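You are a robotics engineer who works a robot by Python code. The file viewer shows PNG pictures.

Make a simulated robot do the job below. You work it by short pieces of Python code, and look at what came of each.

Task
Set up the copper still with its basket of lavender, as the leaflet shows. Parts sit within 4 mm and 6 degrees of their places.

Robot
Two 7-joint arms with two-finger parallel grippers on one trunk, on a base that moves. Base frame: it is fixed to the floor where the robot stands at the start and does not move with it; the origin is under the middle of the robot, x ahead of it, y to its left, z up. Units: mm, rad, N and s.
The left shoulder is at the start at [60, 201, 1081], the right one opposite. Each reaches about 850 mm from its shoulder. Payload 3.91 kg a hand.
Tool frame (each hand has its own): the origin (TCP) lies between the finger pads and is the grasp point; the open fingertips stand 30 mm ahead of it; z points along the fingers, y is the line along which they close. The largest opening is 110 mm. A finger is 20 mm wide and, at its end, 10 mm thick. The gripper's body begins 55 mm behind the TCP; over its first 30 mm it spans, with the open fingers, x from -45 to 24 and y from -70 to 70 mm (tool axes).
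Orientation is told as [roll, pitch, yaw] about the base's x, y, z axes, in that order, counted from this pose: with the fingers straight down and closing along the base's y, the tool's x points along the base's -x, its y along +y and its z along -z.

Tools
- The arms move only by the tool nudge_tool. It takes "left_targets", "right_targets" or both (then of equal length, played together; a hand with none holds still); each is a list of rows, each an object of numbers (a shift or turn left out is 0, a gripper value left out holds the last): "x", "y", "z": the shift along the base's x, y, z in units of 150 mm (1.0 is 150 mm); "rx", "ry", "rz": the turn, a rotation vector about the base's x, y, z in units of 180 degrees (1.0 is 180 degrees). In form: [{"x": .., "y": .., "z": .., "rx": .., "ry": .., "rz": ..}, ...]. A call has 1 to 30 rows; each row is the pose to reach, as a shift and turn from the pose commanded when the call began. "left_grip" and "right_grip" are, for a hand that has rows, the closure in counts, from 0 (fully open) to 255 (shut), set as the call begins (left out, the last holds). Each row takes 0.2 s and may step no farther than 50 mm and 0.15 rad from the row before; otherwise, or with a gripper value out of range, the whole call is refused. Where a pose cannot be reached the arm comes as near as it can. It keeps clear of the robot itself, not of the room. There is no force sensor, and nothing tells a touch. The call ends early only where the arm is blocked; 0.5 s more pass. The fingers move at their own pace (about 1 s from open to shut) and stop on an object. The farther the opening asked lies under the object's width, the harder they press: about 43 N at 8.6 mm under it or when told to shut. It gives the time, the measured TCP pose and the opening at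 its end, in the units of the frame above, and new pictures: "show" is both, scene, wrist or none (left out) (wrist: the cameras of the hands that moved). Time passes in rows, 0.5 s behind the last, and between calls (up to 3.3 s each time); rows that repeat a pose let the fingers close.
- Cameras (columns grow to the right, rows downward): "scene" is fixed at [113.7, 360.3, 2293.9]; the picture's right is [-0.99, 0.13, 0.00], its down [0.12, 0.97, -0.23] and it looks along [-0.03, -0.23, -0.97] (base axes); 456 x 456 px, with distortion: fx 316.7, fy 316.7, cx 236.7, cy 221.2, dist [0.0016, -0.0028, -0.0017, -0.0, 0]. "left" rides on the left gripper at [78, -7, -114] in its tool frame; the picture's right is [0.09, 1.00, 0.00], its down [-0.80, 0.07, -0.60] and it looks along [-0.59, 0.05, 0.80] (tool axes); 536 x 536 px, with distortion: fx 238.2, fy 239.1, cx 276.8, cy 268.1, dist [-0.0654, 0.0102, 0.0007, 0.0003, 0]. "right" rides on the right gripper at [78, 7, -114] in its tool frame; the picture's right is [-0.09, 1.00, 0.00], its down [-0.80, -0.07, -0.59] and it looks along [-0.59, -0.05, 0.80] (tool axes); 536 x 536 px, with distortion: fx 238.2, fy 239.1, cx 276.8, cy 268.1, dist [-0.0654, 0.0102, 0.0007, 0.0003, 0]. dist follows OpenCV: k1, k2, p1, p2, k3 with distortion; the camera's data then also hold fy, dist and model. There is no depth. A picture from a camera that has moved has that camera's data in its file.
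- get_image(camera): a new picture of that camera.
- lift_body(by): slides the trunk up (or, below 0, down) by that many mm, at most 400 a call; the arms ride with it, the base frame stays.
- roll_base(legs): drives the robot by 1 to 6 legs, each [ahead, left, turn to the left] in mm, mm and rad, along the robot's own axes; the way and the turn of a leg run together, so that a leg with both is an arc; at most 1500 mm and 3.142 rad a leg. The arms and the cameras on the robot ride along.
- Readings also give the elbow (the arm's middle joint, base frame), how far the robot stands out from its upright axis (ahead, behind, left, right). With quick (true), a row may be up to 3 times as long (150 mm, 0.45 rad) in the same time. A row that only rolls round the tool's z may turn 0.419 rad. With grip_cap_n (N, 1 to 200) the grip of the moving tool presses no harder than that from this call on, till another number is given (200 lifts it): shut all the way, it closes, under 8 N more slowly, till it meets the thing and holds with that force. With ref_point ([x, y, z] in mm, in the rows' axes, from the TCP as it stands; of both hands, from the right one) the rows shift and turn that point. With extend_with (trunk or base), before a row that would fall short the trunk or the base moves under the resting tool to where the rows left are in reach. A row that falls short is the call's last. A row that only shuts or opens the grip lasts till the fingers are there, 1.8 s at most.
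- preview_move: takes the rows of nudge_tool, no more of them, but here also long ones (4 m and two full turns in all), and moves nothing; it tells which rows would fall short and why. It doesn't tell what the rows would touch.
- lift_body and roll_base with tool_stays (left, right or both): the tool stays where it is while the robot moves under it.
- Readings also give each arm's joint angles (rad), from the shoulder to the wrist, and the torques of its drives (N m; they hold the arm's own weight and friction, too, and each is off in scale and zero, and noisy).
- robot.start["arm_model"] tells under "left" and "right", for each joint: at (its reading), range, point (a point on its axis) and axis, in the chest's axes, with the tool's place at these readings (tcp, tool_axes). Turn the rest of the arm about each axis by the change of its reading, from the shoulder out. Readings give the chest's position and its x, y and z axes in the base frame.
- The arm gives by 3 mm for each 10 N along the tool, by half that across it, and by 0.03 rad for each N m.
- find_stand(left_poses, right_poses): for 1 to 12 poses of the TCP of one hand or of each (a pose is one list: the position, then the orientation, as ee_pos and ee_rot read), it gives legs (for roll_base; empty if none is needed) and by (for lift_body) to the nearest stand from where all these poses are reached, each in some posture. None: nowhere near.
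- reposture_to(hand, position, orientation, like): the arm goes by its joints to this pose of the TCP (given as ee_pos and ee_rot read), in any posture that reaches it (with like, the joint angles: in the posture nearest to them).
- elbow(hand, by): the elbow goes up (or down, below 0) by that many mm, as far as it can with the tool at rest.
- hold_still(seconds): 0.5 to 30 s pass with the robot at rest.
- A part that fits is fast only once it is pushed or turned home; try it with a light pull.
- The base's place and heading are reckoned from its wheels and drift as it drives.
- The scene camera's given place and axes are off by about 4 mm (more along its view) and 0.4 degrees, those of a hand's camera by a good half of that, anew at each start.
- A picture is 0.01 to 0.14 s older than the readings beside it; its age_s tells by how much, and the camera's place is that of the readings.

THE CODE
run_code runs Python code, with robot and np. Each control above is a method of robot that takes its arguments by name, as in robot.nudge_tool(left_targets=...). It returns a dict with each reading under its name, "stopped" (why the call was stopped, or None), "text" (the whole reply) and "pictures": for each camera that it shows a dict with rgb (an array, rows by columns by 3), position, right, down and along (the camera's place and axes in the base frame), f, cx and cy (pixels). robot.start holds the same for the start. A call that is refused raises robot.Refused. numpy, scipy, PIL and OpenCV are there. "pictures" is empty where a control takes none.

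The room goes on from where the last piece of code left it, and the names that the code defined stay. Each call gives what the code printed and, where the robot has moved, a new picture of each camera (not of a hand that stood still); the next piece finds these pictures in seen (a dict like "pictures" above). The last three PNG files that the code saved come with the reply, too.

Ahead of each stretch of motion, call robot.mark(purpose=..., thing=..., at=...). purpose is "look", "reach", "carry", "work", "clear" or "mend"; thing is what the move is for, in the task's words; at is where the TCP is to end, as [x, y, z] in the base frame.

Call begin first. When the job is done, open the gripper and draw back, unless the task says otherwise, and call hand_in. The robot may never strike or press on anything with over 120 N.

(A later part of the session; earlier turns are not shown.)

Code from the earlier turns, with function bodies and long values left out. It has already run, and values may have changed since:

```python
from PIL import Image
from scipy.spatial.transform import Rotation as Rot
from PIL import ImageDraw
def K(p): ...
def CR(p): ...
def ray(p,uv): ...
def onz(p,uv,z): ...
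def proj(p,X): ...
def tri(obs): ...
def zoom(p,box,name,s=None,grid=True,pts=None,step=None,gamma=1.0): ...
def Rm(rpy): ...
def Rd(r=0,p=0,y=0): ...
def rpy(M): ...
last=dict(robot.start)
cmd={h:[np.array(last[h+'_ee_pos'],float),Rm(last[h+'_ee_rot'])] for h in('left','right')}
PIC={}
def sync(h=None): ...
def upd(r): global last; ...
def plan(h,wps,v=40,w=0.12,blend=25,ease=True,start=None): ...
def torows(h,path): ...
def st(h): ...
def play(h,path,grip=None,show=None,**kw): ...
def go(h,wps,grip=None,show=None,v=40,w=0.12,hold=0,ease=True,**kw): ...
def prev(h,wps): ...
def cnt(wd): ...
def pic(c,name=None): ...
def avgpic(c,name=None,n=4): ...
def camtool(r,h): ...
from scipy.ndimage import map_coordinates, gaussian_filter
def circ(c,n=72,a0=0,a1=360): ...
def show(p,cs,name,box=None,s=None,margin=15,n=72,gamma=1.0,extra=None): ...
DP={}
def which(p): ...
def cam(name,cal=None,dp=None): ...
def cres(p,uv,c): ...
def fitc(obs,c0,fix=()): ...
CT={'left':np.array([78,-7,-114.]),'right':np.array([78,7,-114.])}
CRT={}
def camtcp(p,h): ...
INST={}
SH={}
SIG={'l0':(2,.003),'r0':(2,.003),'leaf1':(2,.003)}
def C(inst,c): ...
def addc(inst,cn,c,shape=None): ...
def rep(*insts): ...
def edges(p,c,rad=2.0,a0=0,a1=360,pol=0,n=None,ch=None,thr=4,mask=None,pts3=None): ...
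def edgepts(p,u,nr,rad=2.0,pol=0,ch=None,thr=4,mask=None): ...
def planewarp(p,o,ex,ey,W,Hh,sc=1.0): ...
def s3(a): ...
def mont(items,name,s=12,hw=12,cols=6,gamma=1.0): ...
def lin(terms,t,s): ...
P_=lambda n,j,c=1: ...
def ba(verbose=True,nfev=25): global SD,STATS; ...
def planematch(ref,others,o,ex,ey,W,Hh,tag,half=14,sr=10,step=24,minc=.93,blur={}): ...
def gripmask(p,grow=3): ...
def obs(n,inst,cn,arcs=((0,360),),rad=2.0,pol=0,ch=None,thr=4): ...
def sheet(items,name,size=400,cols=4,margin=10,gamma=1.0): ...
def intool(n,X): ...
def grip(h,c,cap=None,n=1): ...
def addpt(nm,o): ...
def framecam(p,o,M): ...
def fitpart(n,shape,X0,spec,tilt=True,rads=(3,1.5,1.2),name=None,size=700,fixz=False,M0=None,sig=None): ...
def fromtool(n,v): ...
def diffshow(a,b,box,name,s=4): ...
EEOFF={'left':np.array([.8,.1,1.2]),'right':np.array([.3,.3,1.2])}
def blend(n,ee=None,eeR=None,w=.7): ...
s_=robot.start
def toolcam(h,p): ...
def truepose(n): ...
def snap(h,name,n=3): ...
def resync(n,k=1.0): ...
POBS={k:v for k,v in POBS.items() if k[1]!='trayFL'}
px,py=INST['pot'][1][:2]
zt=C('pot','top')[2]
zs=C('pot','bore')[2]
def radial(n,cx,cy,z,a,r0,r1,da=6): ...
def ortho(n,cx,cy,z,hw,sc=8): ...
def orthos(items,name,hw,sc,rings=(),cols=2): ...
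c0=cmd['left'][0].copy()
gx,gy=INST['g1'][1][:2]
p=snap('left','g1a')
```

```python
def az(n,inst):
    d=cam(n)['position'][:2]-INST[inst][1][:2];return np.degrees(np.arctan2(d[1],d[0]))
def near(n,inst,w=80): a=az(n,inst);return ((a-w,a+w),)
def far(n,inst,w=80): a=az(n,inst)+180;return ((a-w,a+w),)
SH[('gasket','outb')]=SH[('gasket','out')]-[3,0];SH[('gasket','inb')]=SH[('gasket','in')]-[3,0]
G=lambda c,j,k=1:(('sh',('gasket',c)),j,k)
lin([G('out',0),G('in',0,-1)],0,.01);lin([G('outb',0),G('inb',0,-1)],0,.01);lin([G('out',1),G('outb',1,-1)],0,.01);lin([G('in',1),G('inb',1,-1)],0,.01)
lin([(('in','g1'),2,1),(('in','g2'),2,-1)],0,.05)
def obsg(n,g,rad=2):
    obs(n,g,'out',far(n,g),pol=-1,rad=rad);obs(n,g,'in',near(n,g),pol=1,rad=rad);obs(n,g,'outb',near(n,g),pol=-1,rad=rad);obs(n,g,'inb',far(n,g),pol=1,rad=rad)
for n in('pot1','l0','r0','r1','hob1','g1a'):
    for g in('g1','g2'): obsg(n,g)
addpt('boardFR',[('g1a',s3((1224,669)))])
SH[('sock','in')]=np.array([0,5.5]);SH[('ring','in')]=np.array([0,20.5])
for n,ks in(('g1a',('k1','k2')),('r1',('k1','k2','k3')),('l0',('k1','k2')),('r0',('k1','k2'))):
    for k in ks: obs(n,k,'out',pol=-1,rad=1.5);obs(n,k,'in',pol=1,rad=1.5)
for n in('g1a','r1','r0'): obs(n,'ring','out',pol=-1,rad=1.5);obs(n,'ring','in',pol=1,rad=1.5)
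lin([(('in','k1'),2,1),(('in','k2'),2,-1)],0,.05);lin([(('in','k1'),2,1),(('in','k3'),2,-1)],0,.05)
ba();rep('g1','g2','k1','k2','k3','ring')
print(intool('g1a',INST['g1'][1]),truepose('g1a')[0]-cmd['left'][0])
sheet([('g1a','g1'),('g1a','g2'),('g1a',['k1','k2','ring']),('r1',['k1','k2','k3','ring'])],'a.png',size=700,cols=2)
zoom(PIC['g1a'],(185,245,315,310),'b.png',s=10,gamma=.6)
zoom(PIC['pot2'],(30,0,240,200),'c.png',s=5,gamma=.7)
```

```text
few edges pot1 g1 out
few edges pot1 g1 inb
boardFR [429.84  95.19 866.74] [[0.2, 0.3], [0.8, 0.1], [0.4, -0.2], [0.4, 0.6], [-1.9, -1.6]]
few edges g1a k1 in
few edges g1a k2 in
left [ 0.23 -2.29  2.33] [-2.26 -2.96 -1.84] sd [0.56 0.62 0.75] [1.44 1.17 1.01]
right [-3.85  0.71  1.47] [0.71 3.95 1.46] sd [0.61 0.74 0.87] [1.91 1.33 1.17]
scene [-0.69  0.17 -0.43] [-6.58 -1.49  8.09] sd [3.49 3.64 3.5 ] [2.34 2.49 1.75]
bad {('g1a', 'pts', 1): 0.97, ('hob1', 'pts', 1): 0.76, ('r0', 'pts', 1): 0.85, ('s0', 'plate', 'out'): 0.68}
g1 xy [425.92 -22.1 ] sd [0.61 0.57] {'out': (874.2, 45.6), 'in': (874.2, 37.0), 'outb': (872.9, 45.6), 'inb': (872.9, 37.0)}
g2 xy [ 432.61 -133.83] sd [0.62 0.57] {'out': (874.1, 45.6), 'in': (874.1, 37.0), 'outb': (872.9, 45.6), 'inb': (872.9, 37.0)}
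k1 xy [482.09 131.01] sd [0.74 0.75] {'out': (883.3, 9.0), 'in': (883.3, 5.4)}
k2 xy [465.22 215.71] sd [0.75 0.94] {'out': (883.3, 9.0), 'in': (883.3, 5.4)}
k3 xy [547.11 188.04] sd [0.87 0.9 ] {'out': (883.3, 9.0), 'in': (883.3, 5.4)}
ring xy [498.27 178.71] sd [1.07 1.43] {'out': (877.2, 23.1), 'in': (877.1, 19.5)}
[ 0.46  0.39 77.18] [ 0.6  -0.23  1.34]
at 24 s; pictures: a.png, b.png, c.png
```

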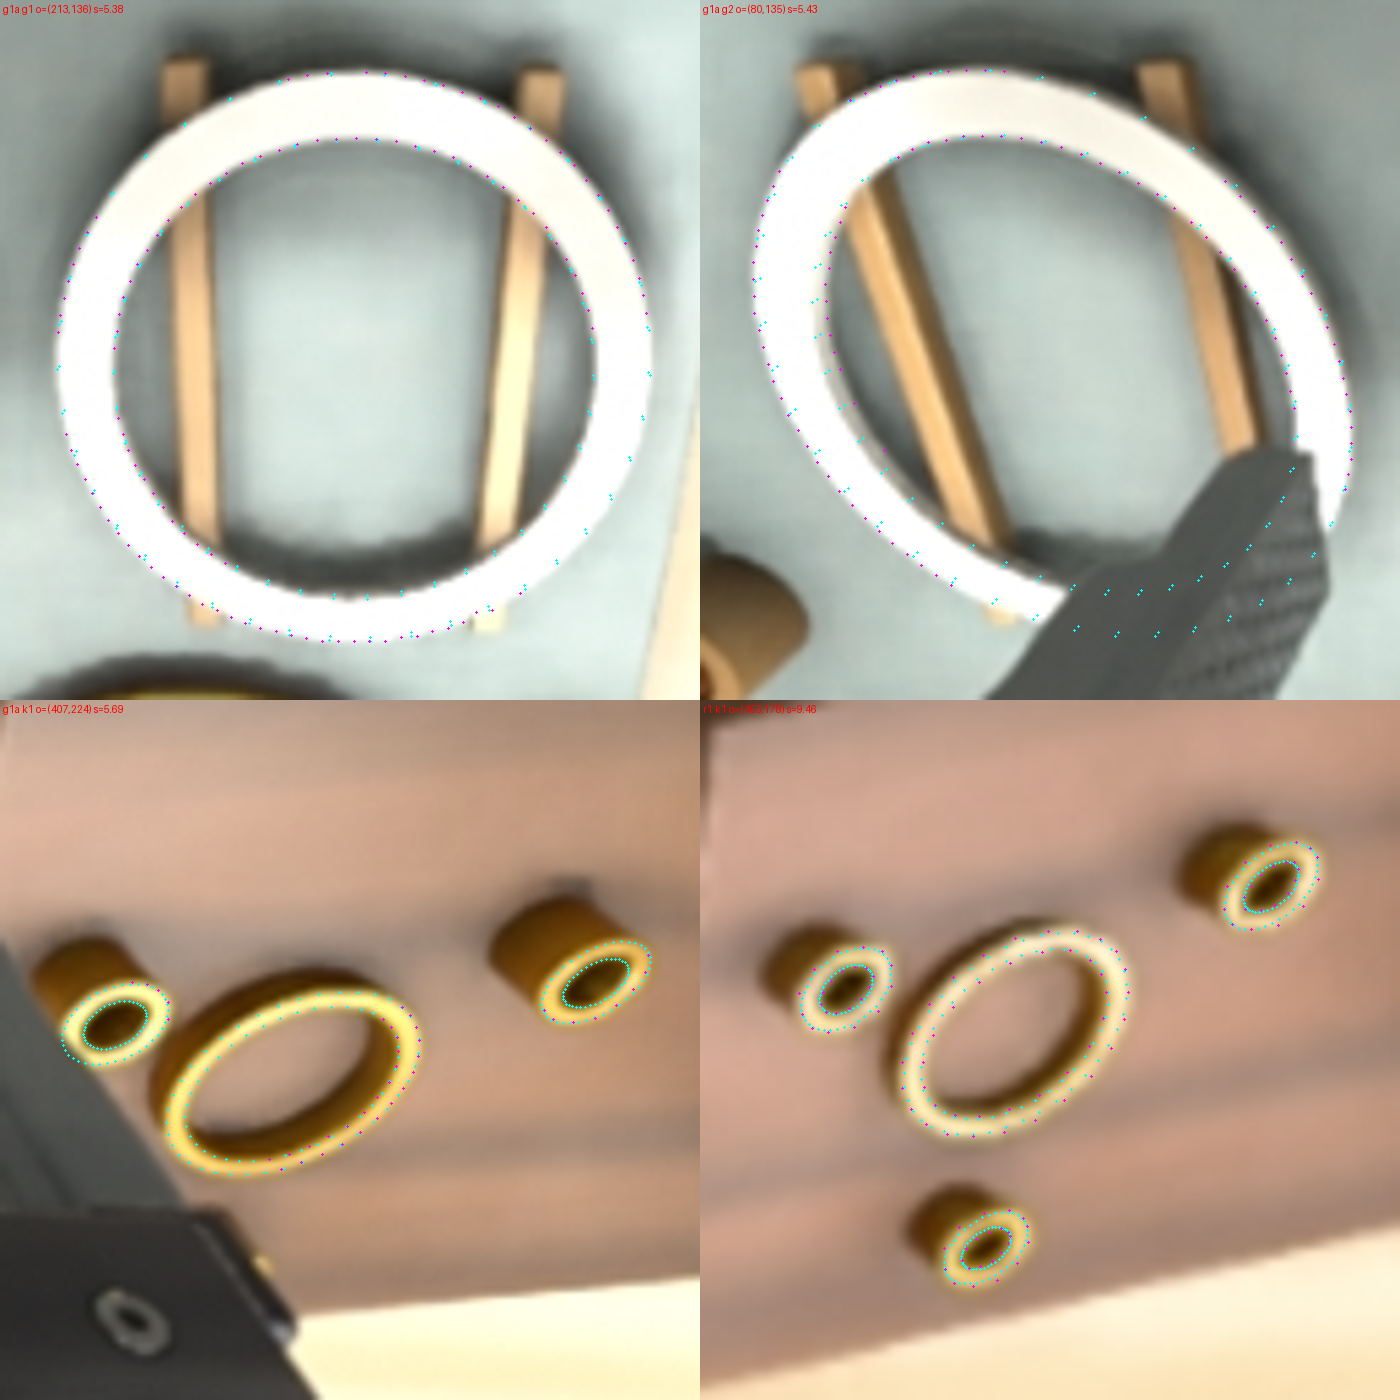

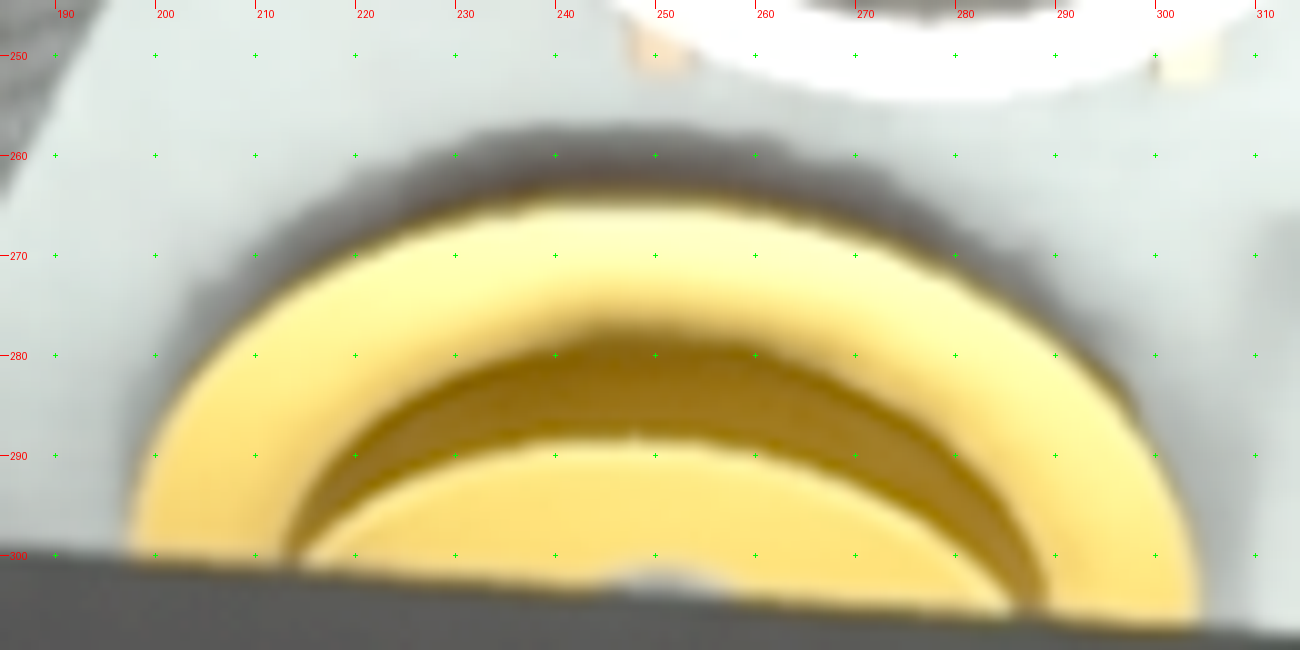

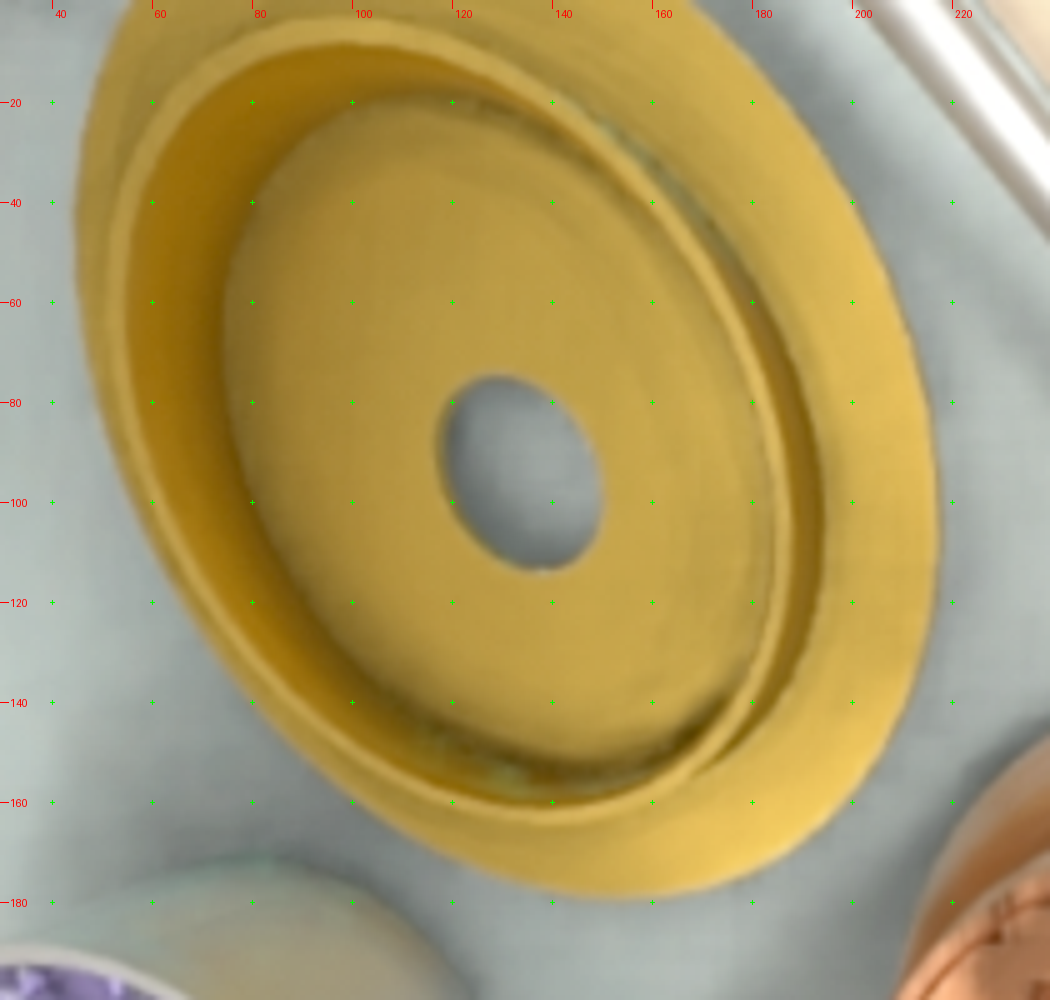

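```python
resync('g1a')
gx,gy,gz=INST['g1'][1]
r=go('left',[([gx,gy,gz+26.7+12],None,30),([gx,gy,gz+26.7],None,10)],grip=cnt(101))
p=snap('left','g1b')
for rad in(3,1.5):
    for g in('g1','g2'): obsg('g1b',g,rad)
    ba(False)
print(intool('g1b',INST['g1'][1]),truepose('g1b')[0]-cmd['left'][0],DP['g1b'][:3])
zoom(p,(0,0,536,320),'a.png',s=3)
```

```text
resync [ 0.6  -0.23  1.34] [-1.64  2.56 -1.35]
left pos [426.3 -21.  899.7] rpy° [0.06 0.23 0.06] w 100.8 err [ 0.38  1.1  -1.16] | q [-0.59, 0.96, -0.02, 1.9, -0.54, 0.55, 1.08] elbow [347.8, 121.9, 1369.9] chest [59.5, -1.1, 1135.2] stopped None t 25.5
g1b true-cmd [-0.22  1.29 -1.22] rot [0.53 4.67 0.31] tq [-3.76, -13.1, 1.58, -2.73, -0.08, -0.11, -0.03]
bad {('g1a', 'pts', 1): 0.96, ('g1a', 'g2', 'inb'): 0.47, ('hob1', 'pts', 1): 0.74, ('hob1', 'g2', 'inb'): 0.51, ('r0', 'pts', 1): 0.84, ('s0', 'plate', 'out'): 0.69}
bad {('g1a', 'pts', 1): 0.96, ('g1a', 'g2', 'inb'): 0.47, ('hob1', 'pts', 1): 0.74, ('hob1', 'g2', 'inb'): 0.51, ('r0', 'pts', 1): 0.84, ('s0', 'plate', 'out'): 0.69}
[-0.16 -0.36 25.48] [-0.33  0.51 -1.36] [ 0.02 -0.47 -0.07]
at 26 s; pictures: scene, left, a.png
```

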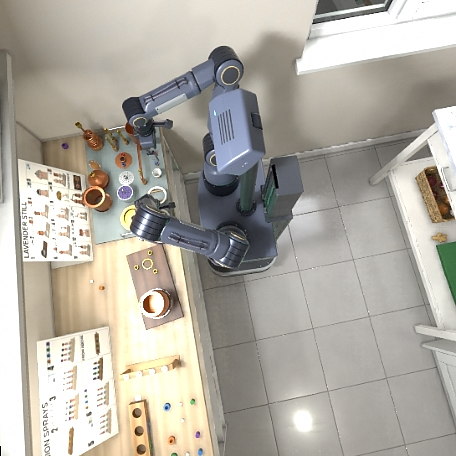

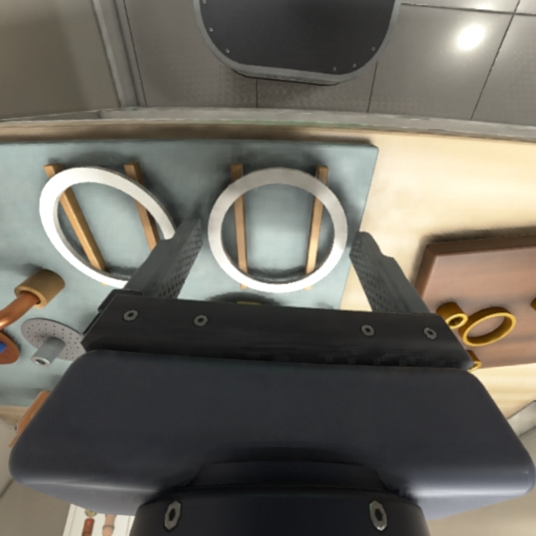

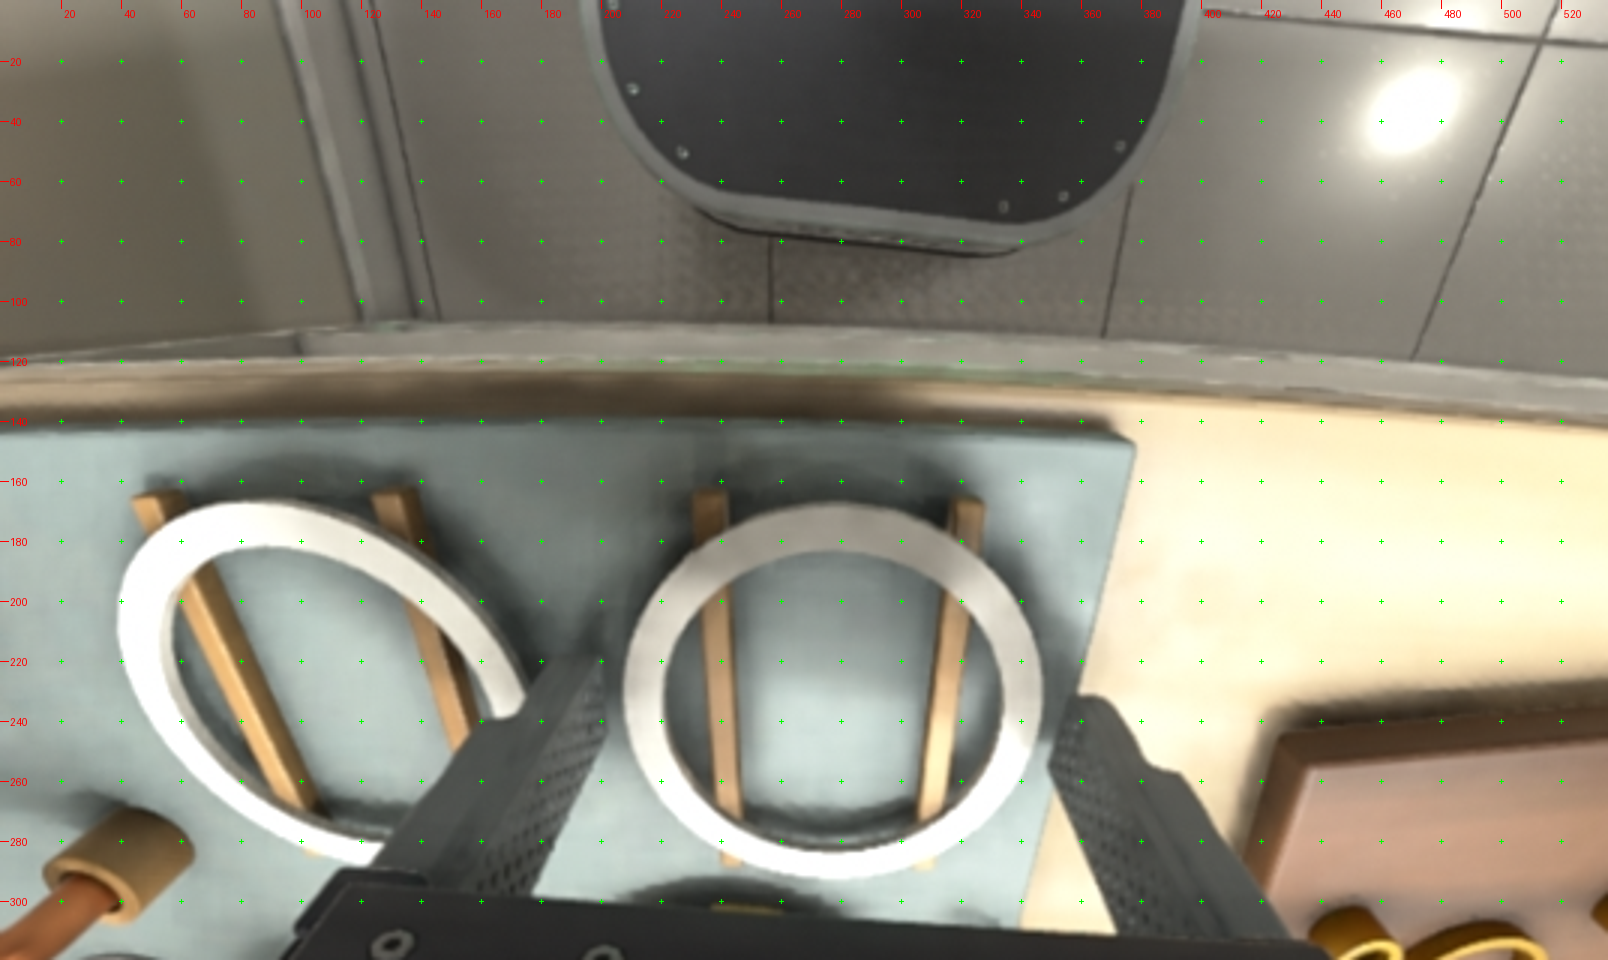

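```python
resync('g1b',.6)
r=grip('left',255,cap=20,n=2)
X,M=fitpart('hob4','pot',fromtool('hob4',[1.2,0,17.3]),{'bore':(1,None,None),'top':(0,None,None)},tilt=False)
INST['potH']=['pot',X.copy()]
c0=cmd['left'][0].copy()
robot.mark(purpose='carry',thing='first gasket onto the pot',at=[X[0],X[1],X[2]+30])
if 86<last['left_grip_width']<93:
    r=go('left',[(c0+[0,0,30],None,20),([435,80,1010],None),([450,240,1050],None),([X[0],X[1],1050],None,35),([X[0],X[1],X[2]+30+12],None,15)])
    p=snap('left','g1c');zoom(p,(130,80,430,320),'a.png',s=4)
```

```text
resync [-0.2   0.3  -0.82] [ 0.68  5.35 -2.19]
left pos [424.1 -22.2 899.3] rpy° [ 0.    0.   -0.17] w 87.8 err [-1.62 -0.41 -0.74] | q [-0.6, 0.96, -0.02, 1.9, -0.55, 0.55, 1.09] elbow [348.2, 122.6, 1373.6] chest [59.4, -1.1, 1135.1] stopped None t 27.2
hob4 pot world [462.78 354.65 990.1 ] tool [ 0.91  0.03 17.87] axis [  -0.    0. 1000.] med 0.12 {'bore': 86, 'top': 46}
left pos [ 462.5  354.9 1032. ] rpy° [ 0.    0.   -0.17] w 87.8 err [-0.28  0.25 -0.1 ] | q [0.18, 0.3, -0.15, 1.87, -0.37, 0.9, -0.1] elbow [217.4, 327.2, 1432.5] chest [61.1, 0.3, 1135.8] stopped None t 31.2
g1c true-cmd [-0.73  0.28 -0.11] rot [-0.48  0.17 -3.13] tq [-3.22, -10.3, 1.79, -4.41, -0.13, -0.07, -0.08]
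at 31 s; pictures: scene, left, a.png
```

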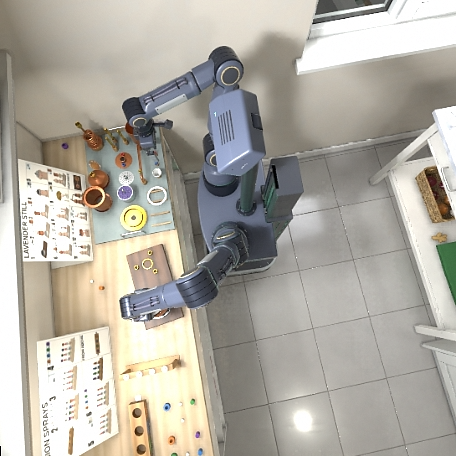

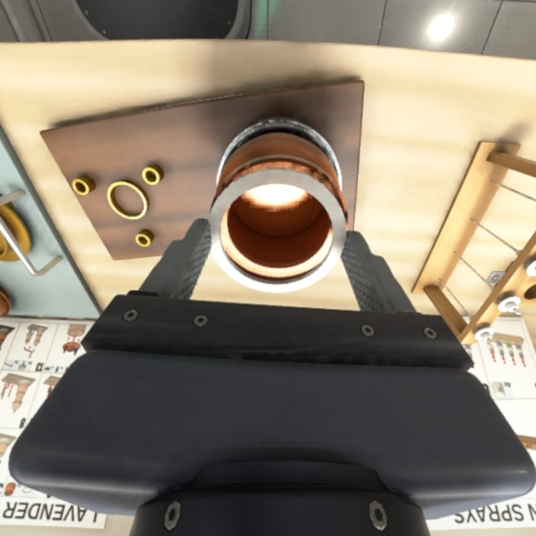

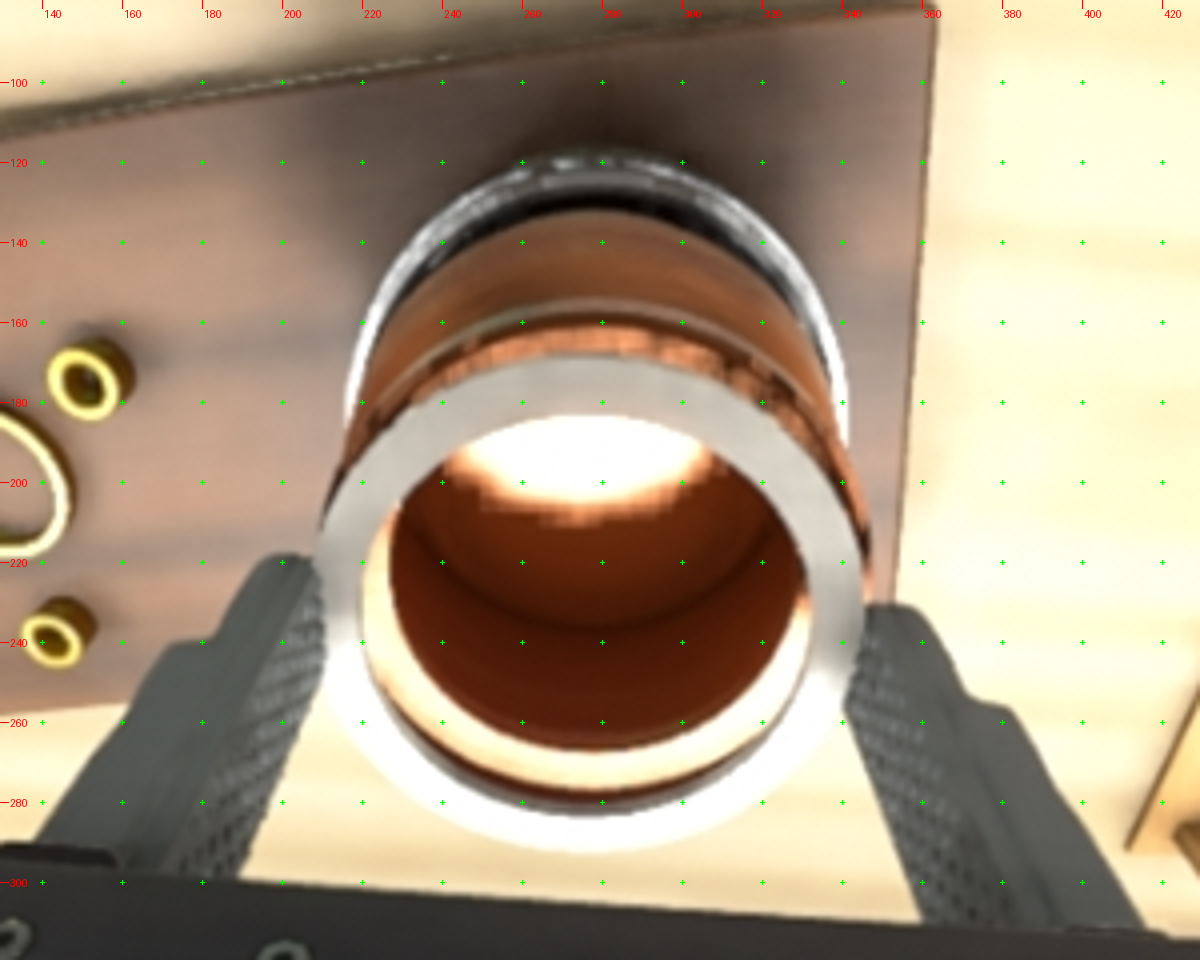

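```python
def obsock(n,ks=('k1','k2','k3','ring'),rad=1.5):
    for k in ks: obs(n,k,'out',pol=-1,rad=rad,ch=(.5,.5,0));obs(n,k,'in',pol=1,rad=rad)
SH[('pot','seat')]=np.array([SH[('pot','bore')][0],46.3])
obs('pot2','pot','seat',far('pot2','pot',70),pol=-1,rad=1.5);obs('leaf2','pot','seat',far('leaf2','pot',70),pol=-1,rad=1.5)
lin([(('sh',('pot','seat')),0,1),(('sh',('pot','bore')),0,-1)],0,.01)
for rad in(2.5,1.5):
    obsock('g1c',rad=rad)
    obs('g1c','potH','bore',far('g1c','potH',95),pol=1,rad=rad);obs('g1c','potH','seat',far('g1c','potH',45),pol=-1,rad=rad);obs('g1c','potH','top',near('g1c','potH',70),pol=-1,rad=rad)
    obs('hob4','potH','bore',pol=1,rad=rad);obs('hob4','potH','seat',far('hob4','potH',70),pol=-1,rad=rad)
    ba(False)
addpt('boardFL',[('g1c',(364.3,80.7)),('hob4',(268.3,31.2)),('s0',(183.1,316.2))])
addpt('boardBL',[('hob1',s3((1276,235))),('hob4',(396.5,168.5)),('s0',(145.8,329))])
addpt('boardFR',[('g1c',(40,131.3))])
ba();rep('pot','potH','hob','k1','k2','k3','ring')
def gspec(n,X):
    d=cam(n)['position'][:2]-X[:2];a=np.degrees(np.arctan2(d[1],d[0]))
    return {'out':(-1,None,(0,0,1)),'in':(1,None,(0,0,1))}
X0=fromtool('g1c',[-.2,0,25.5]);Xg,Mg=fitpart('g1c','gasket',X0,gspec('g1c',X0),name='a.png')
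Xg,Mg=fitpart('g1c','gasket',X0,gspec('g1c',X0),tilt=False)
print(INST['potH'][1]-Xg)
sheet([('g1c','potH'),('g1c',['k1','k2','k3','ring'])],'b.png',size=800)
zoom(PIC['g1c'],(0,180,70,290),'c.png',s=9,gamma=.7)
```

```text
bad {('g1a', 'pts', 1): 0.87, ('g1a', 'g2', 'inb'): 0.47, ('g1c', 'potH', 'top'): 0.47, ('hob1', 'pts', 1): 0.77, ('hob1', 'g2', 'inb'): 0.51, ('r0', 'pts', 1): 0.9, ('s0', 'plate', 'out'): 0.7}
bad {('g1a', 'pts', 1): 0.86, ('g1a', 'g2', 'inb'): 0.47, ('hob1', 'pts', 1): 0.78, ('hob1', 'g2', 'inb'): 0.51, ('r0', 'pts', 1): 0.9, ('s0', 'plate', 'out'): 0.7}
boardFL [362.87 427.   864.34] [[-0.7, -0.3], [0.1, -0.8], [-0.1, 0.1]]
boardBL [526.19 458.41 868.47] [[-0.3, -0.7], [-0.4, 0.6], [-0.1, 0.2]]
boardFR [429.15  95.   866.79] [[-0.1, 0.2], [0.7, -0.2], [0.2, -0.3], [0.6, 0.5], [-0.8, -0.9], [-0.2, 0.5]]
left [-0.06 -2.36  2.29] [-0.89 -3.19 -1.6 ] sd [0.5  0.59 0.72] [1.17 0.98 0.89]
right [-3.79  0.87  1.41] [1.92 3.92 1.23] sd [0.58 0.71 0.85] [1.73 1.29 1.12]
scene [-1.28  0.45 -2.79] [-6.94 -0.42  9.03] sd [3.38 3.61 2.75] [2.31 2.36 1.5 ]
bad {('g1a', 'pts', 1): 1.24, ('g1a', 'g2', 'inb'): 0.47, ('hob1', 'pts', 2): 0.45, ('hob1', 'g2', 'inb'): 0.52, ('r0', 'pts', 1): 0.87, ('r1', 'pts', 1): 0.46, ('s0', 'plate', 'out'): 0.73}
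pot xy [675.49 -13.46] sd [0.54 0.51] {'top': (947.6, 49.3), 'bore': (941.1, 37.7), 'seat': (941.1, 46.9)}
potH xy [462.29 354.43] sd [0.6  0.61] {'top': (990.9, 49.3), 'bore': (984.4, 37.7), 'seat': (984.4, 46.9)}
hob xy [462.63 354.96] sd [0.6  0.65] {'top': (912.7, 61.1), 'in': (912.2, 58.1)}
k1 xy [481.72 131.41] sd [0.54 0.52] {'out': (882.7, 9.1), 'in': (882.8, 5.6)}
k2 xy [464.86 216.28] sd [0.55 0.55] {'out': (882.7, 9.1), 'in': (882.8, 5.6)}
k3 xy [546.55 188.43] sd [0.59 0.55] {'out': (882.7, 9.1), 'in': (882.8, 5.6)}
ring xy [497.54 178.61] sd [0.56 0.54] {'out': (877.2, 23.1), 'in': (877.1, 19.5)}
g1c gasket world [ 462.93  353.22 1005.41] tool [-0.61 -1.02 25.85] axis [  -0.82   -0.37 1000.  ] med 0.16 {'out': 68, 'in': 66}
g1c gasket world [ 462.92  353.22 1005.45] tool [-0.6  -1.01 25.82] axis [  -0.   -0. 1000.] med 0.17 {'out': 68, 'in': 66}
[ -0.63   1.21 -14.58]
at 31 s; pictures: a.png, b.png, c.png
```

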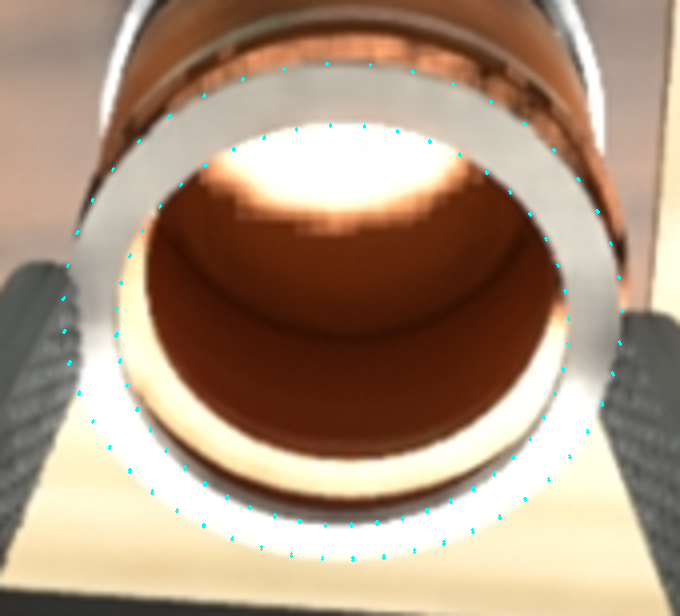

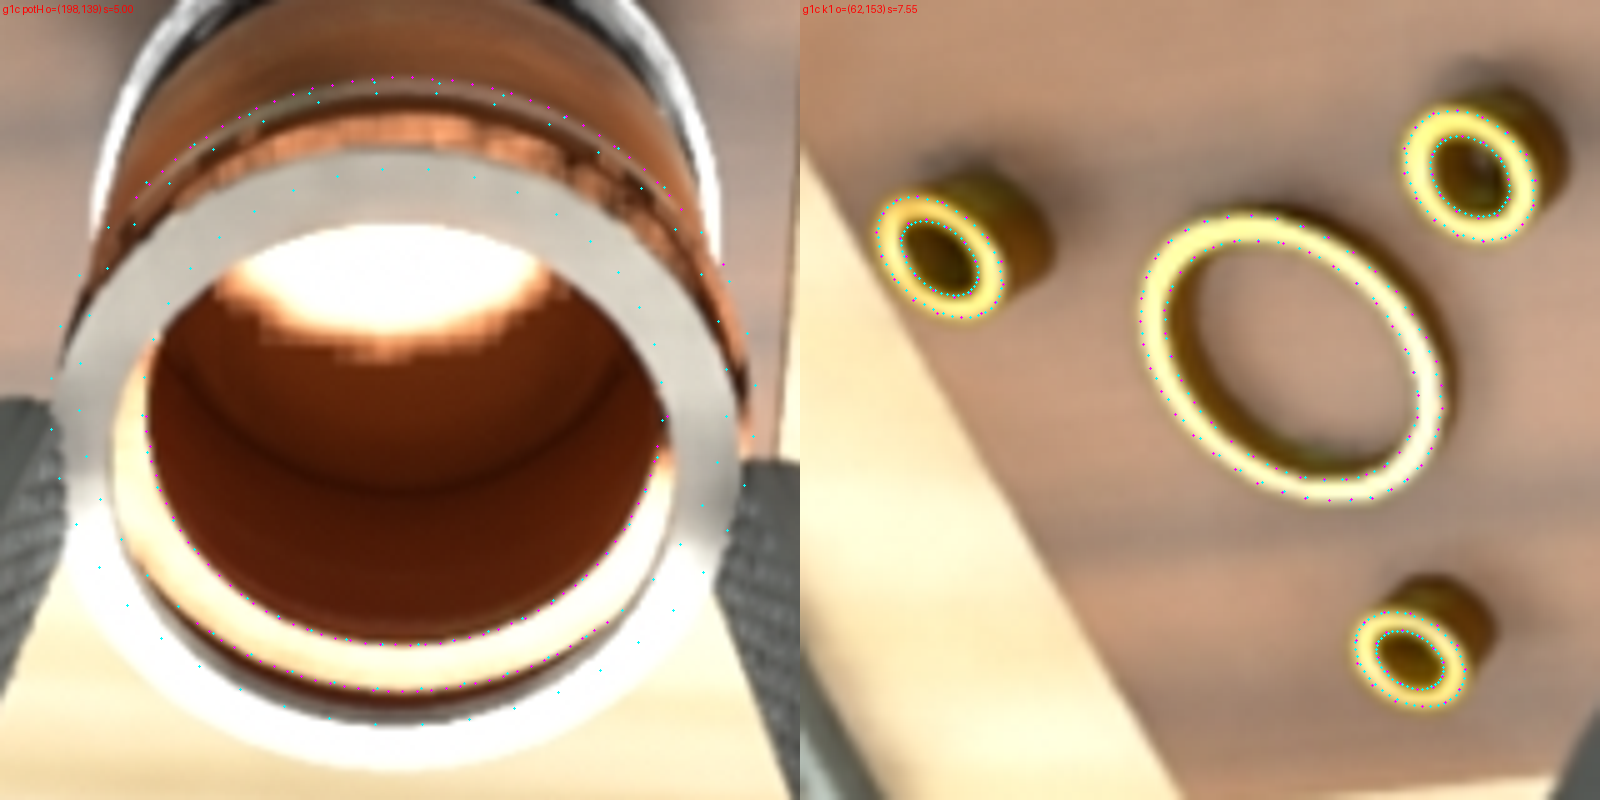

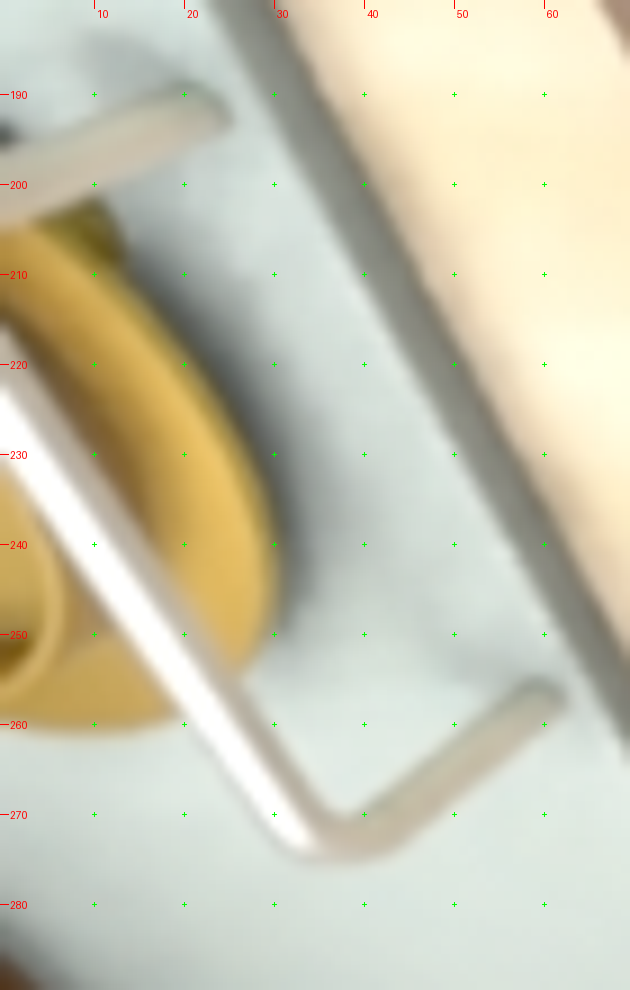

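```python
resync('g1c')
r=go('left',[(cmd['left'][0]+[-0.4,0.3,-10.3],None,7)])
p=snap('left','g1d')
for rad in(2.5,1.5):
    obsock('g1d',rad=rad)
    obs('g1d','potH','bore',far('g1d','potH',80),pol=1,rad=rad)
    ba(False)
print(intool('g1d',INST['potH'][1]));zoom(p,(190,140,370,310),'a.png',s=6)
```

```text
resync [-0.45 -0.36 -0.84] [-1.86  0.45 -2.44]
left pos [ 463.   353.8 1021.6] rpy° [-0.11  0.06 -0.17] w 87.8 err [ 1.07 -0.78  0.64] | q [0.19, 0.32, -0.15, 1.88, -0.37, 0.86, -0.1] elbow [227.1, 328.8, 1429.9] chest [61.1, 0.3, 1135.8] stopped None t 32.2
g1d true-cmd [ 0.42 -0.73  0.65] rot [-2.18  0.79 -3.26] tq [-2.93, -9.8, 1.83, -4.56, 0.0, -0.11, -0.14]
bad {('g1a', 'pts', 1): 1.28, ('g1a', 'g2', 'inb'): 0.47, ('g1d', 'potH', 'bore'): 0.58, ('hob1', 'g2', 'inb'): 0.52, ('r0', 'pts', 1): 0.88, ('r1', 'pts', 1): 0.48, ('s0', 'plate', 'out'): 0.74}
bad {('g1a', 'pts', 1): 1.27, ('g1a', 'g2', 'inb'): 0.47, ('g1d', 'potH', 'bore'): 0.49, ('hob1', 'g2', 'inb'): 0.52, ('r0', 'pts', 1): 0.88, ('r1', 'pts', 1): 0.48, ('s0', 'plate', 'out'): 0.73}
[-0.1   0.39 29.95]
at 32 s; pictures: scene, left, a.png
```

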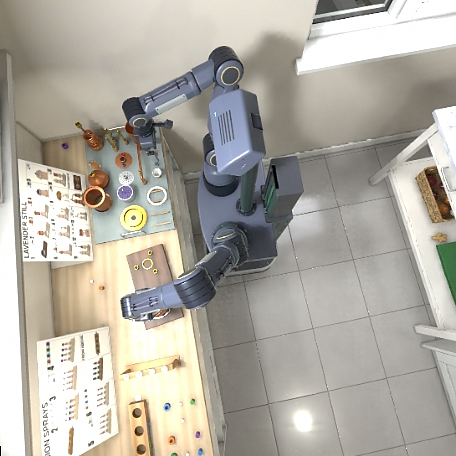

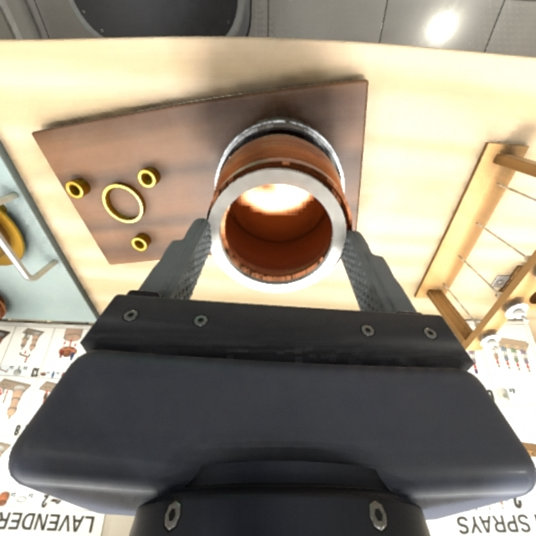

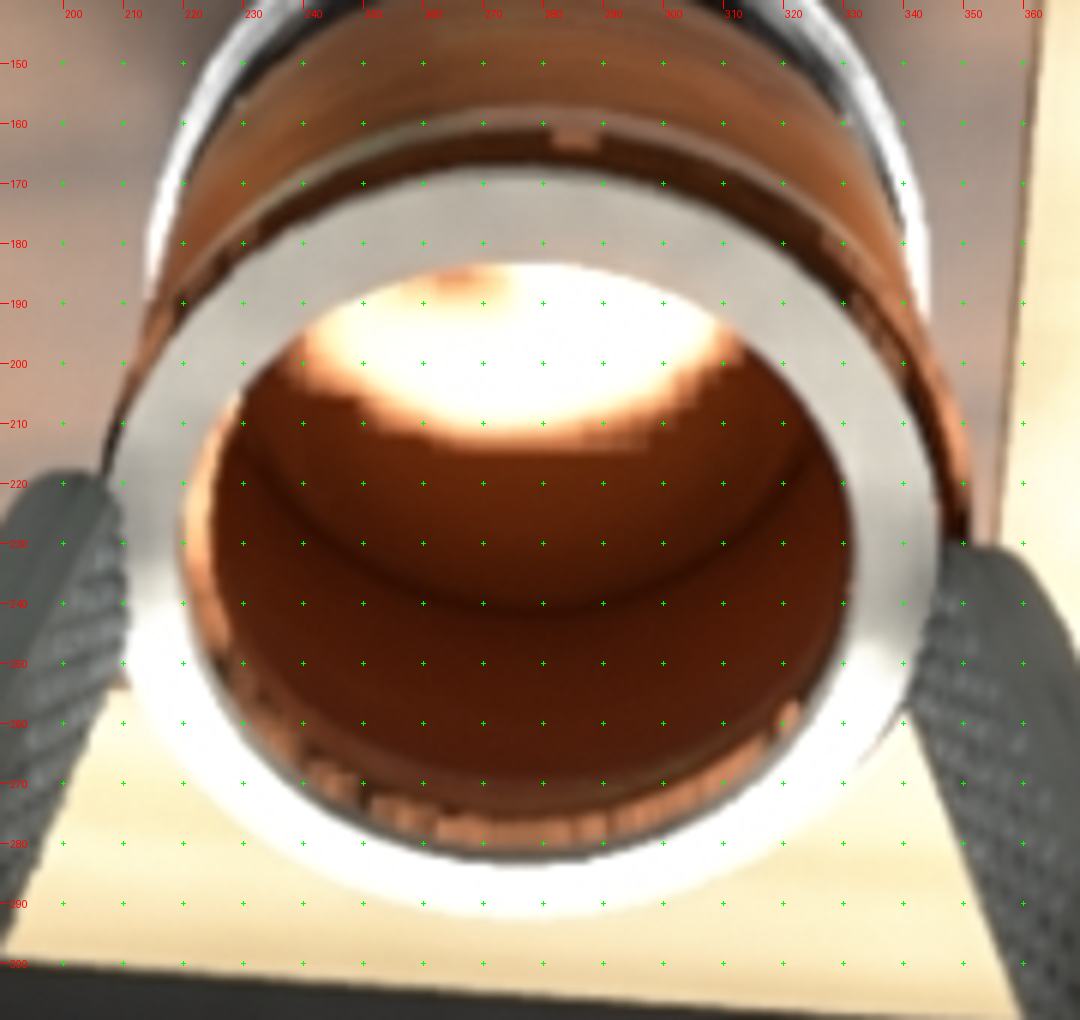

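```python
def freefit(n,X0,r,arcs,pol,ch=None,rads=(2.5,1.5),fix=(2,)):
    c=np.r_[X0,r];p=cam(n);gm=gripmask(PIC[n],1);mask=lambda q: not gm[int(round(q[1])),int(round(q[0]))]
    for rad in rads:
        U=np.vstack([edges(p,c,rad,a0,a1,pol,ch=ch,mask=mask) for a0,a1 in arcs]);c,e=fitc([(p,U)],c,fix=fix)
    print(n,'c',c,'tool',intool(n,c[:3]),'rms',e,len(U));return c,U
X0=fromtool('g1d',[-.5,-.5,25.8])
c1,U1=freefit('g1d',X0,37.2,[(80,270)],1,(0,0,1))
c2,U2=freefit('g1d',X0,45.3,[(105,255)],-1,(0,0,1))
c3,U3=freefit('g1d',INST['potH'][1],49.3,[(100,250)],-1,None)
c4,U4=freefit('g1d',C('potH','bore')[:3],37.7,[(-120,30)],1,None,fix=(2,3))
p=cam('g1d');zoom(p,(190,140,370,310),'a.png',s=7,pts=np.vstack([U1,U2,U3,U4]))
q=toolcam('left',p);w=87.8/2
tips=np.array([[x,y,z] for x in(-9.3,9.3) for y in(-w-.4,w+.4) for z in (29.7,20,10,0,-10,-20)])
zoom(p,(170,200,390,310),'b.png',s=7,pts=proj(q,tips))
```

```text
g1d c [462.69 352.81 995.32  36.91] tool [-0.4  -1.22 25.8 ] rms 0.68 37
g1d c [461.55 353.   995.32  44.77] tool [ 0.74 -1.04 25.8 ] rms 0.32 52
g1d c [458.86 354.35 991.17  46.71] tool [ 3.43  0.32 29.95] rms 0.3 42
g1d c [463.34 354.86 984.72  37.7 ] tool [-1.05  0.85 36.39] rms 0.51 37
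at 32 s; pictures: a.png, b.png
```

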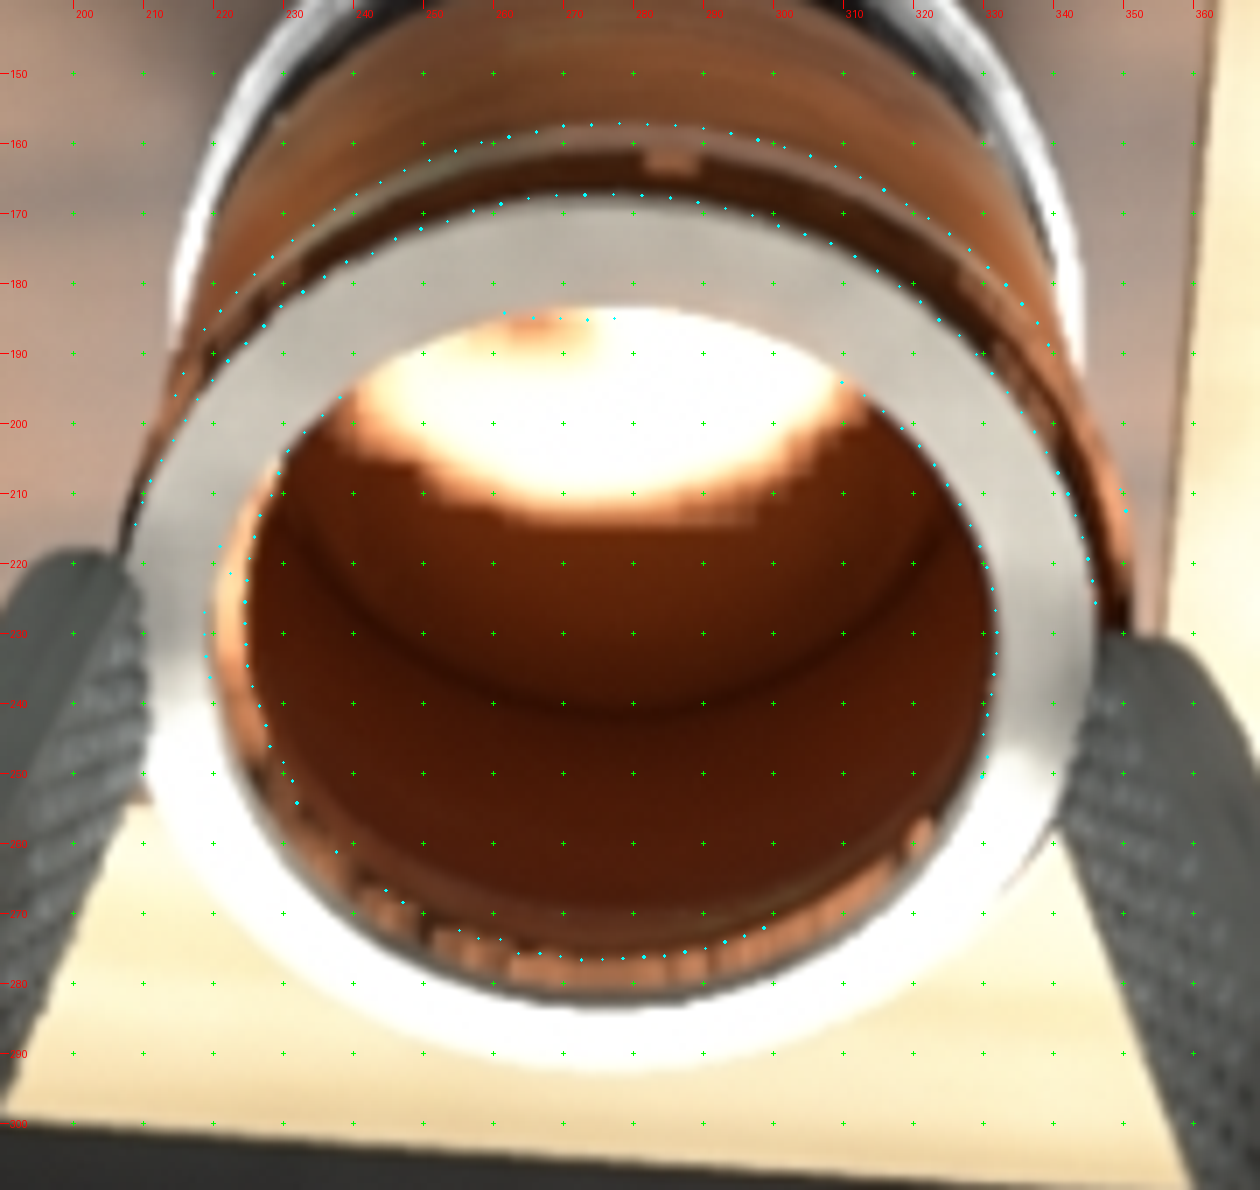

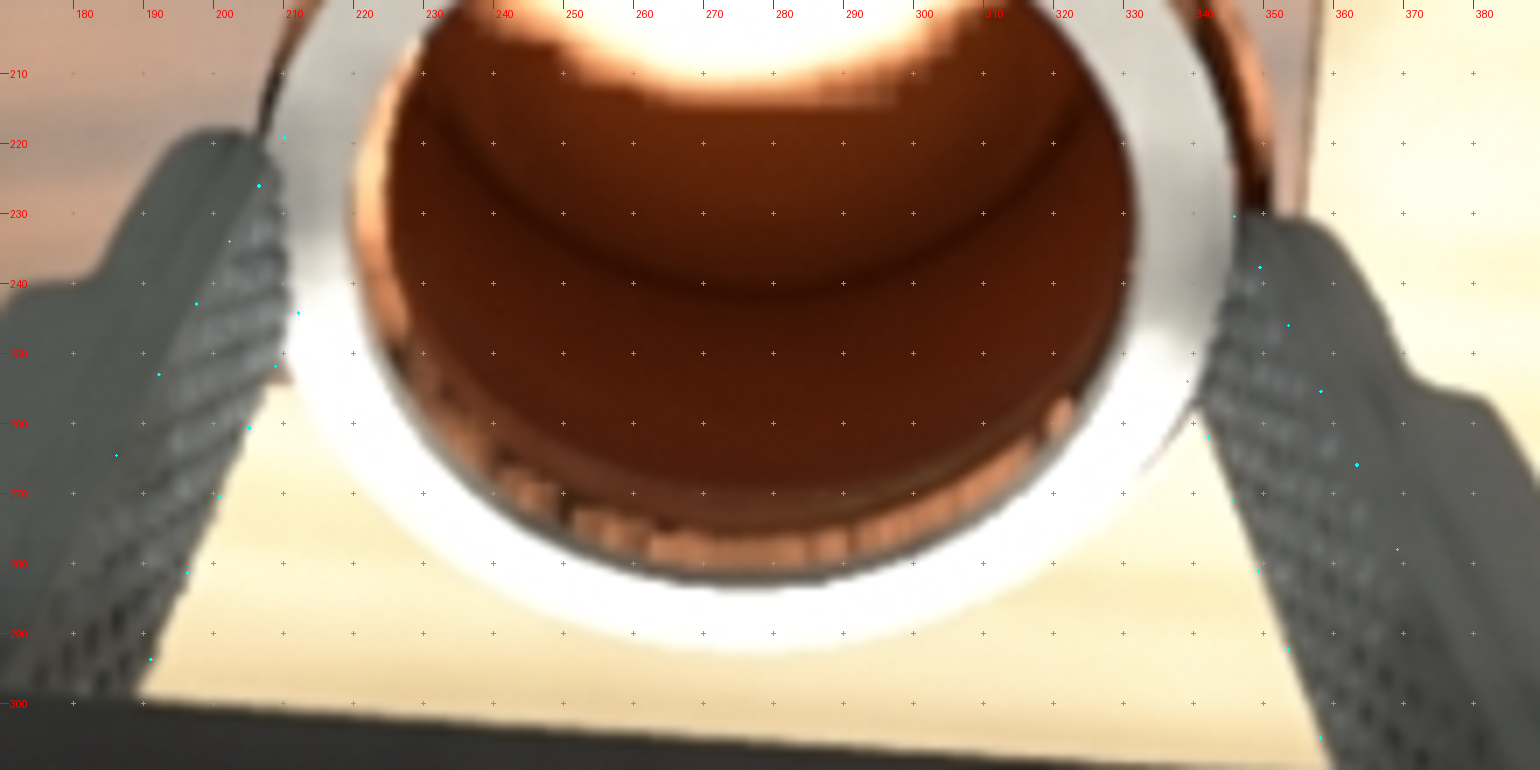

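```python
r=go('left',[(cmd['left'][0]+[0,1.5,-0.2],None,7)],ease=False)
p=snap('left','g1e')
for rad in(2.5,1.5):
    obsock('g1e',rad=rad);ba(False)
print(intool('g1e',INST['potH'][1]))
c3,U3=freefit('g1e',INST['potH'][1],49.3,[(100,250)],-1,None)
zoom(p,(190,140,370,310),'a.png',s=6)
```

```text
left pos [ 462.4  354.7 1021.1] rpy° [-0.11  0.   -0.17] w 87.8 err [ 0.47 -1.38  0.34] | q [0.19, 0.32, -0.15, 1.87, -0.37, 0.86, -0.1] elbow [228.2, 330.3, 1427.7] chest [61.1, 0.3, 1135.8] stopped None t 32.6
g1e true-cmd [ 0.01 -1.02  0.5 ] rot [-2.46  0.01 -2.75] tq [-2.86, -9.97, 1.55, -4.84, 0.07, 0.04, -0.12]
bad {('g1a', 'pts', 1): 1.28, ('g1a', 'g2', 'inb'): 0.47, ('g1d', 'potH', 'bore'): 0.49, ('hob1', 'g2', 'inb'): 0.52, ('r0', 'pts', 1): 0.88, ('r1', 'pts', 1): 0.48, ('s0', 'plate', 'out'): 0.74}
bad {('g1a', 'pts', 1): 1.28, ('g1a', 'g2', 'inb'): 0.47, ('g1d', 'potH', 'bore'): 0.49, ('hob1', 'g2', 'inb'): 0.52, ('r0', 'pts', 1): 0.88, ('r1', 'pts', 1): 0.48, ('s0', 'plate', 'out'): 0.74}
[ 0.04 -0.9  30.25]
g1e c [458.31 354.23 991.1   46.27] tool [ 4.09 -0.98 30.25] rms 0.17 41
at 33 s; pictures: scene, a.png
```

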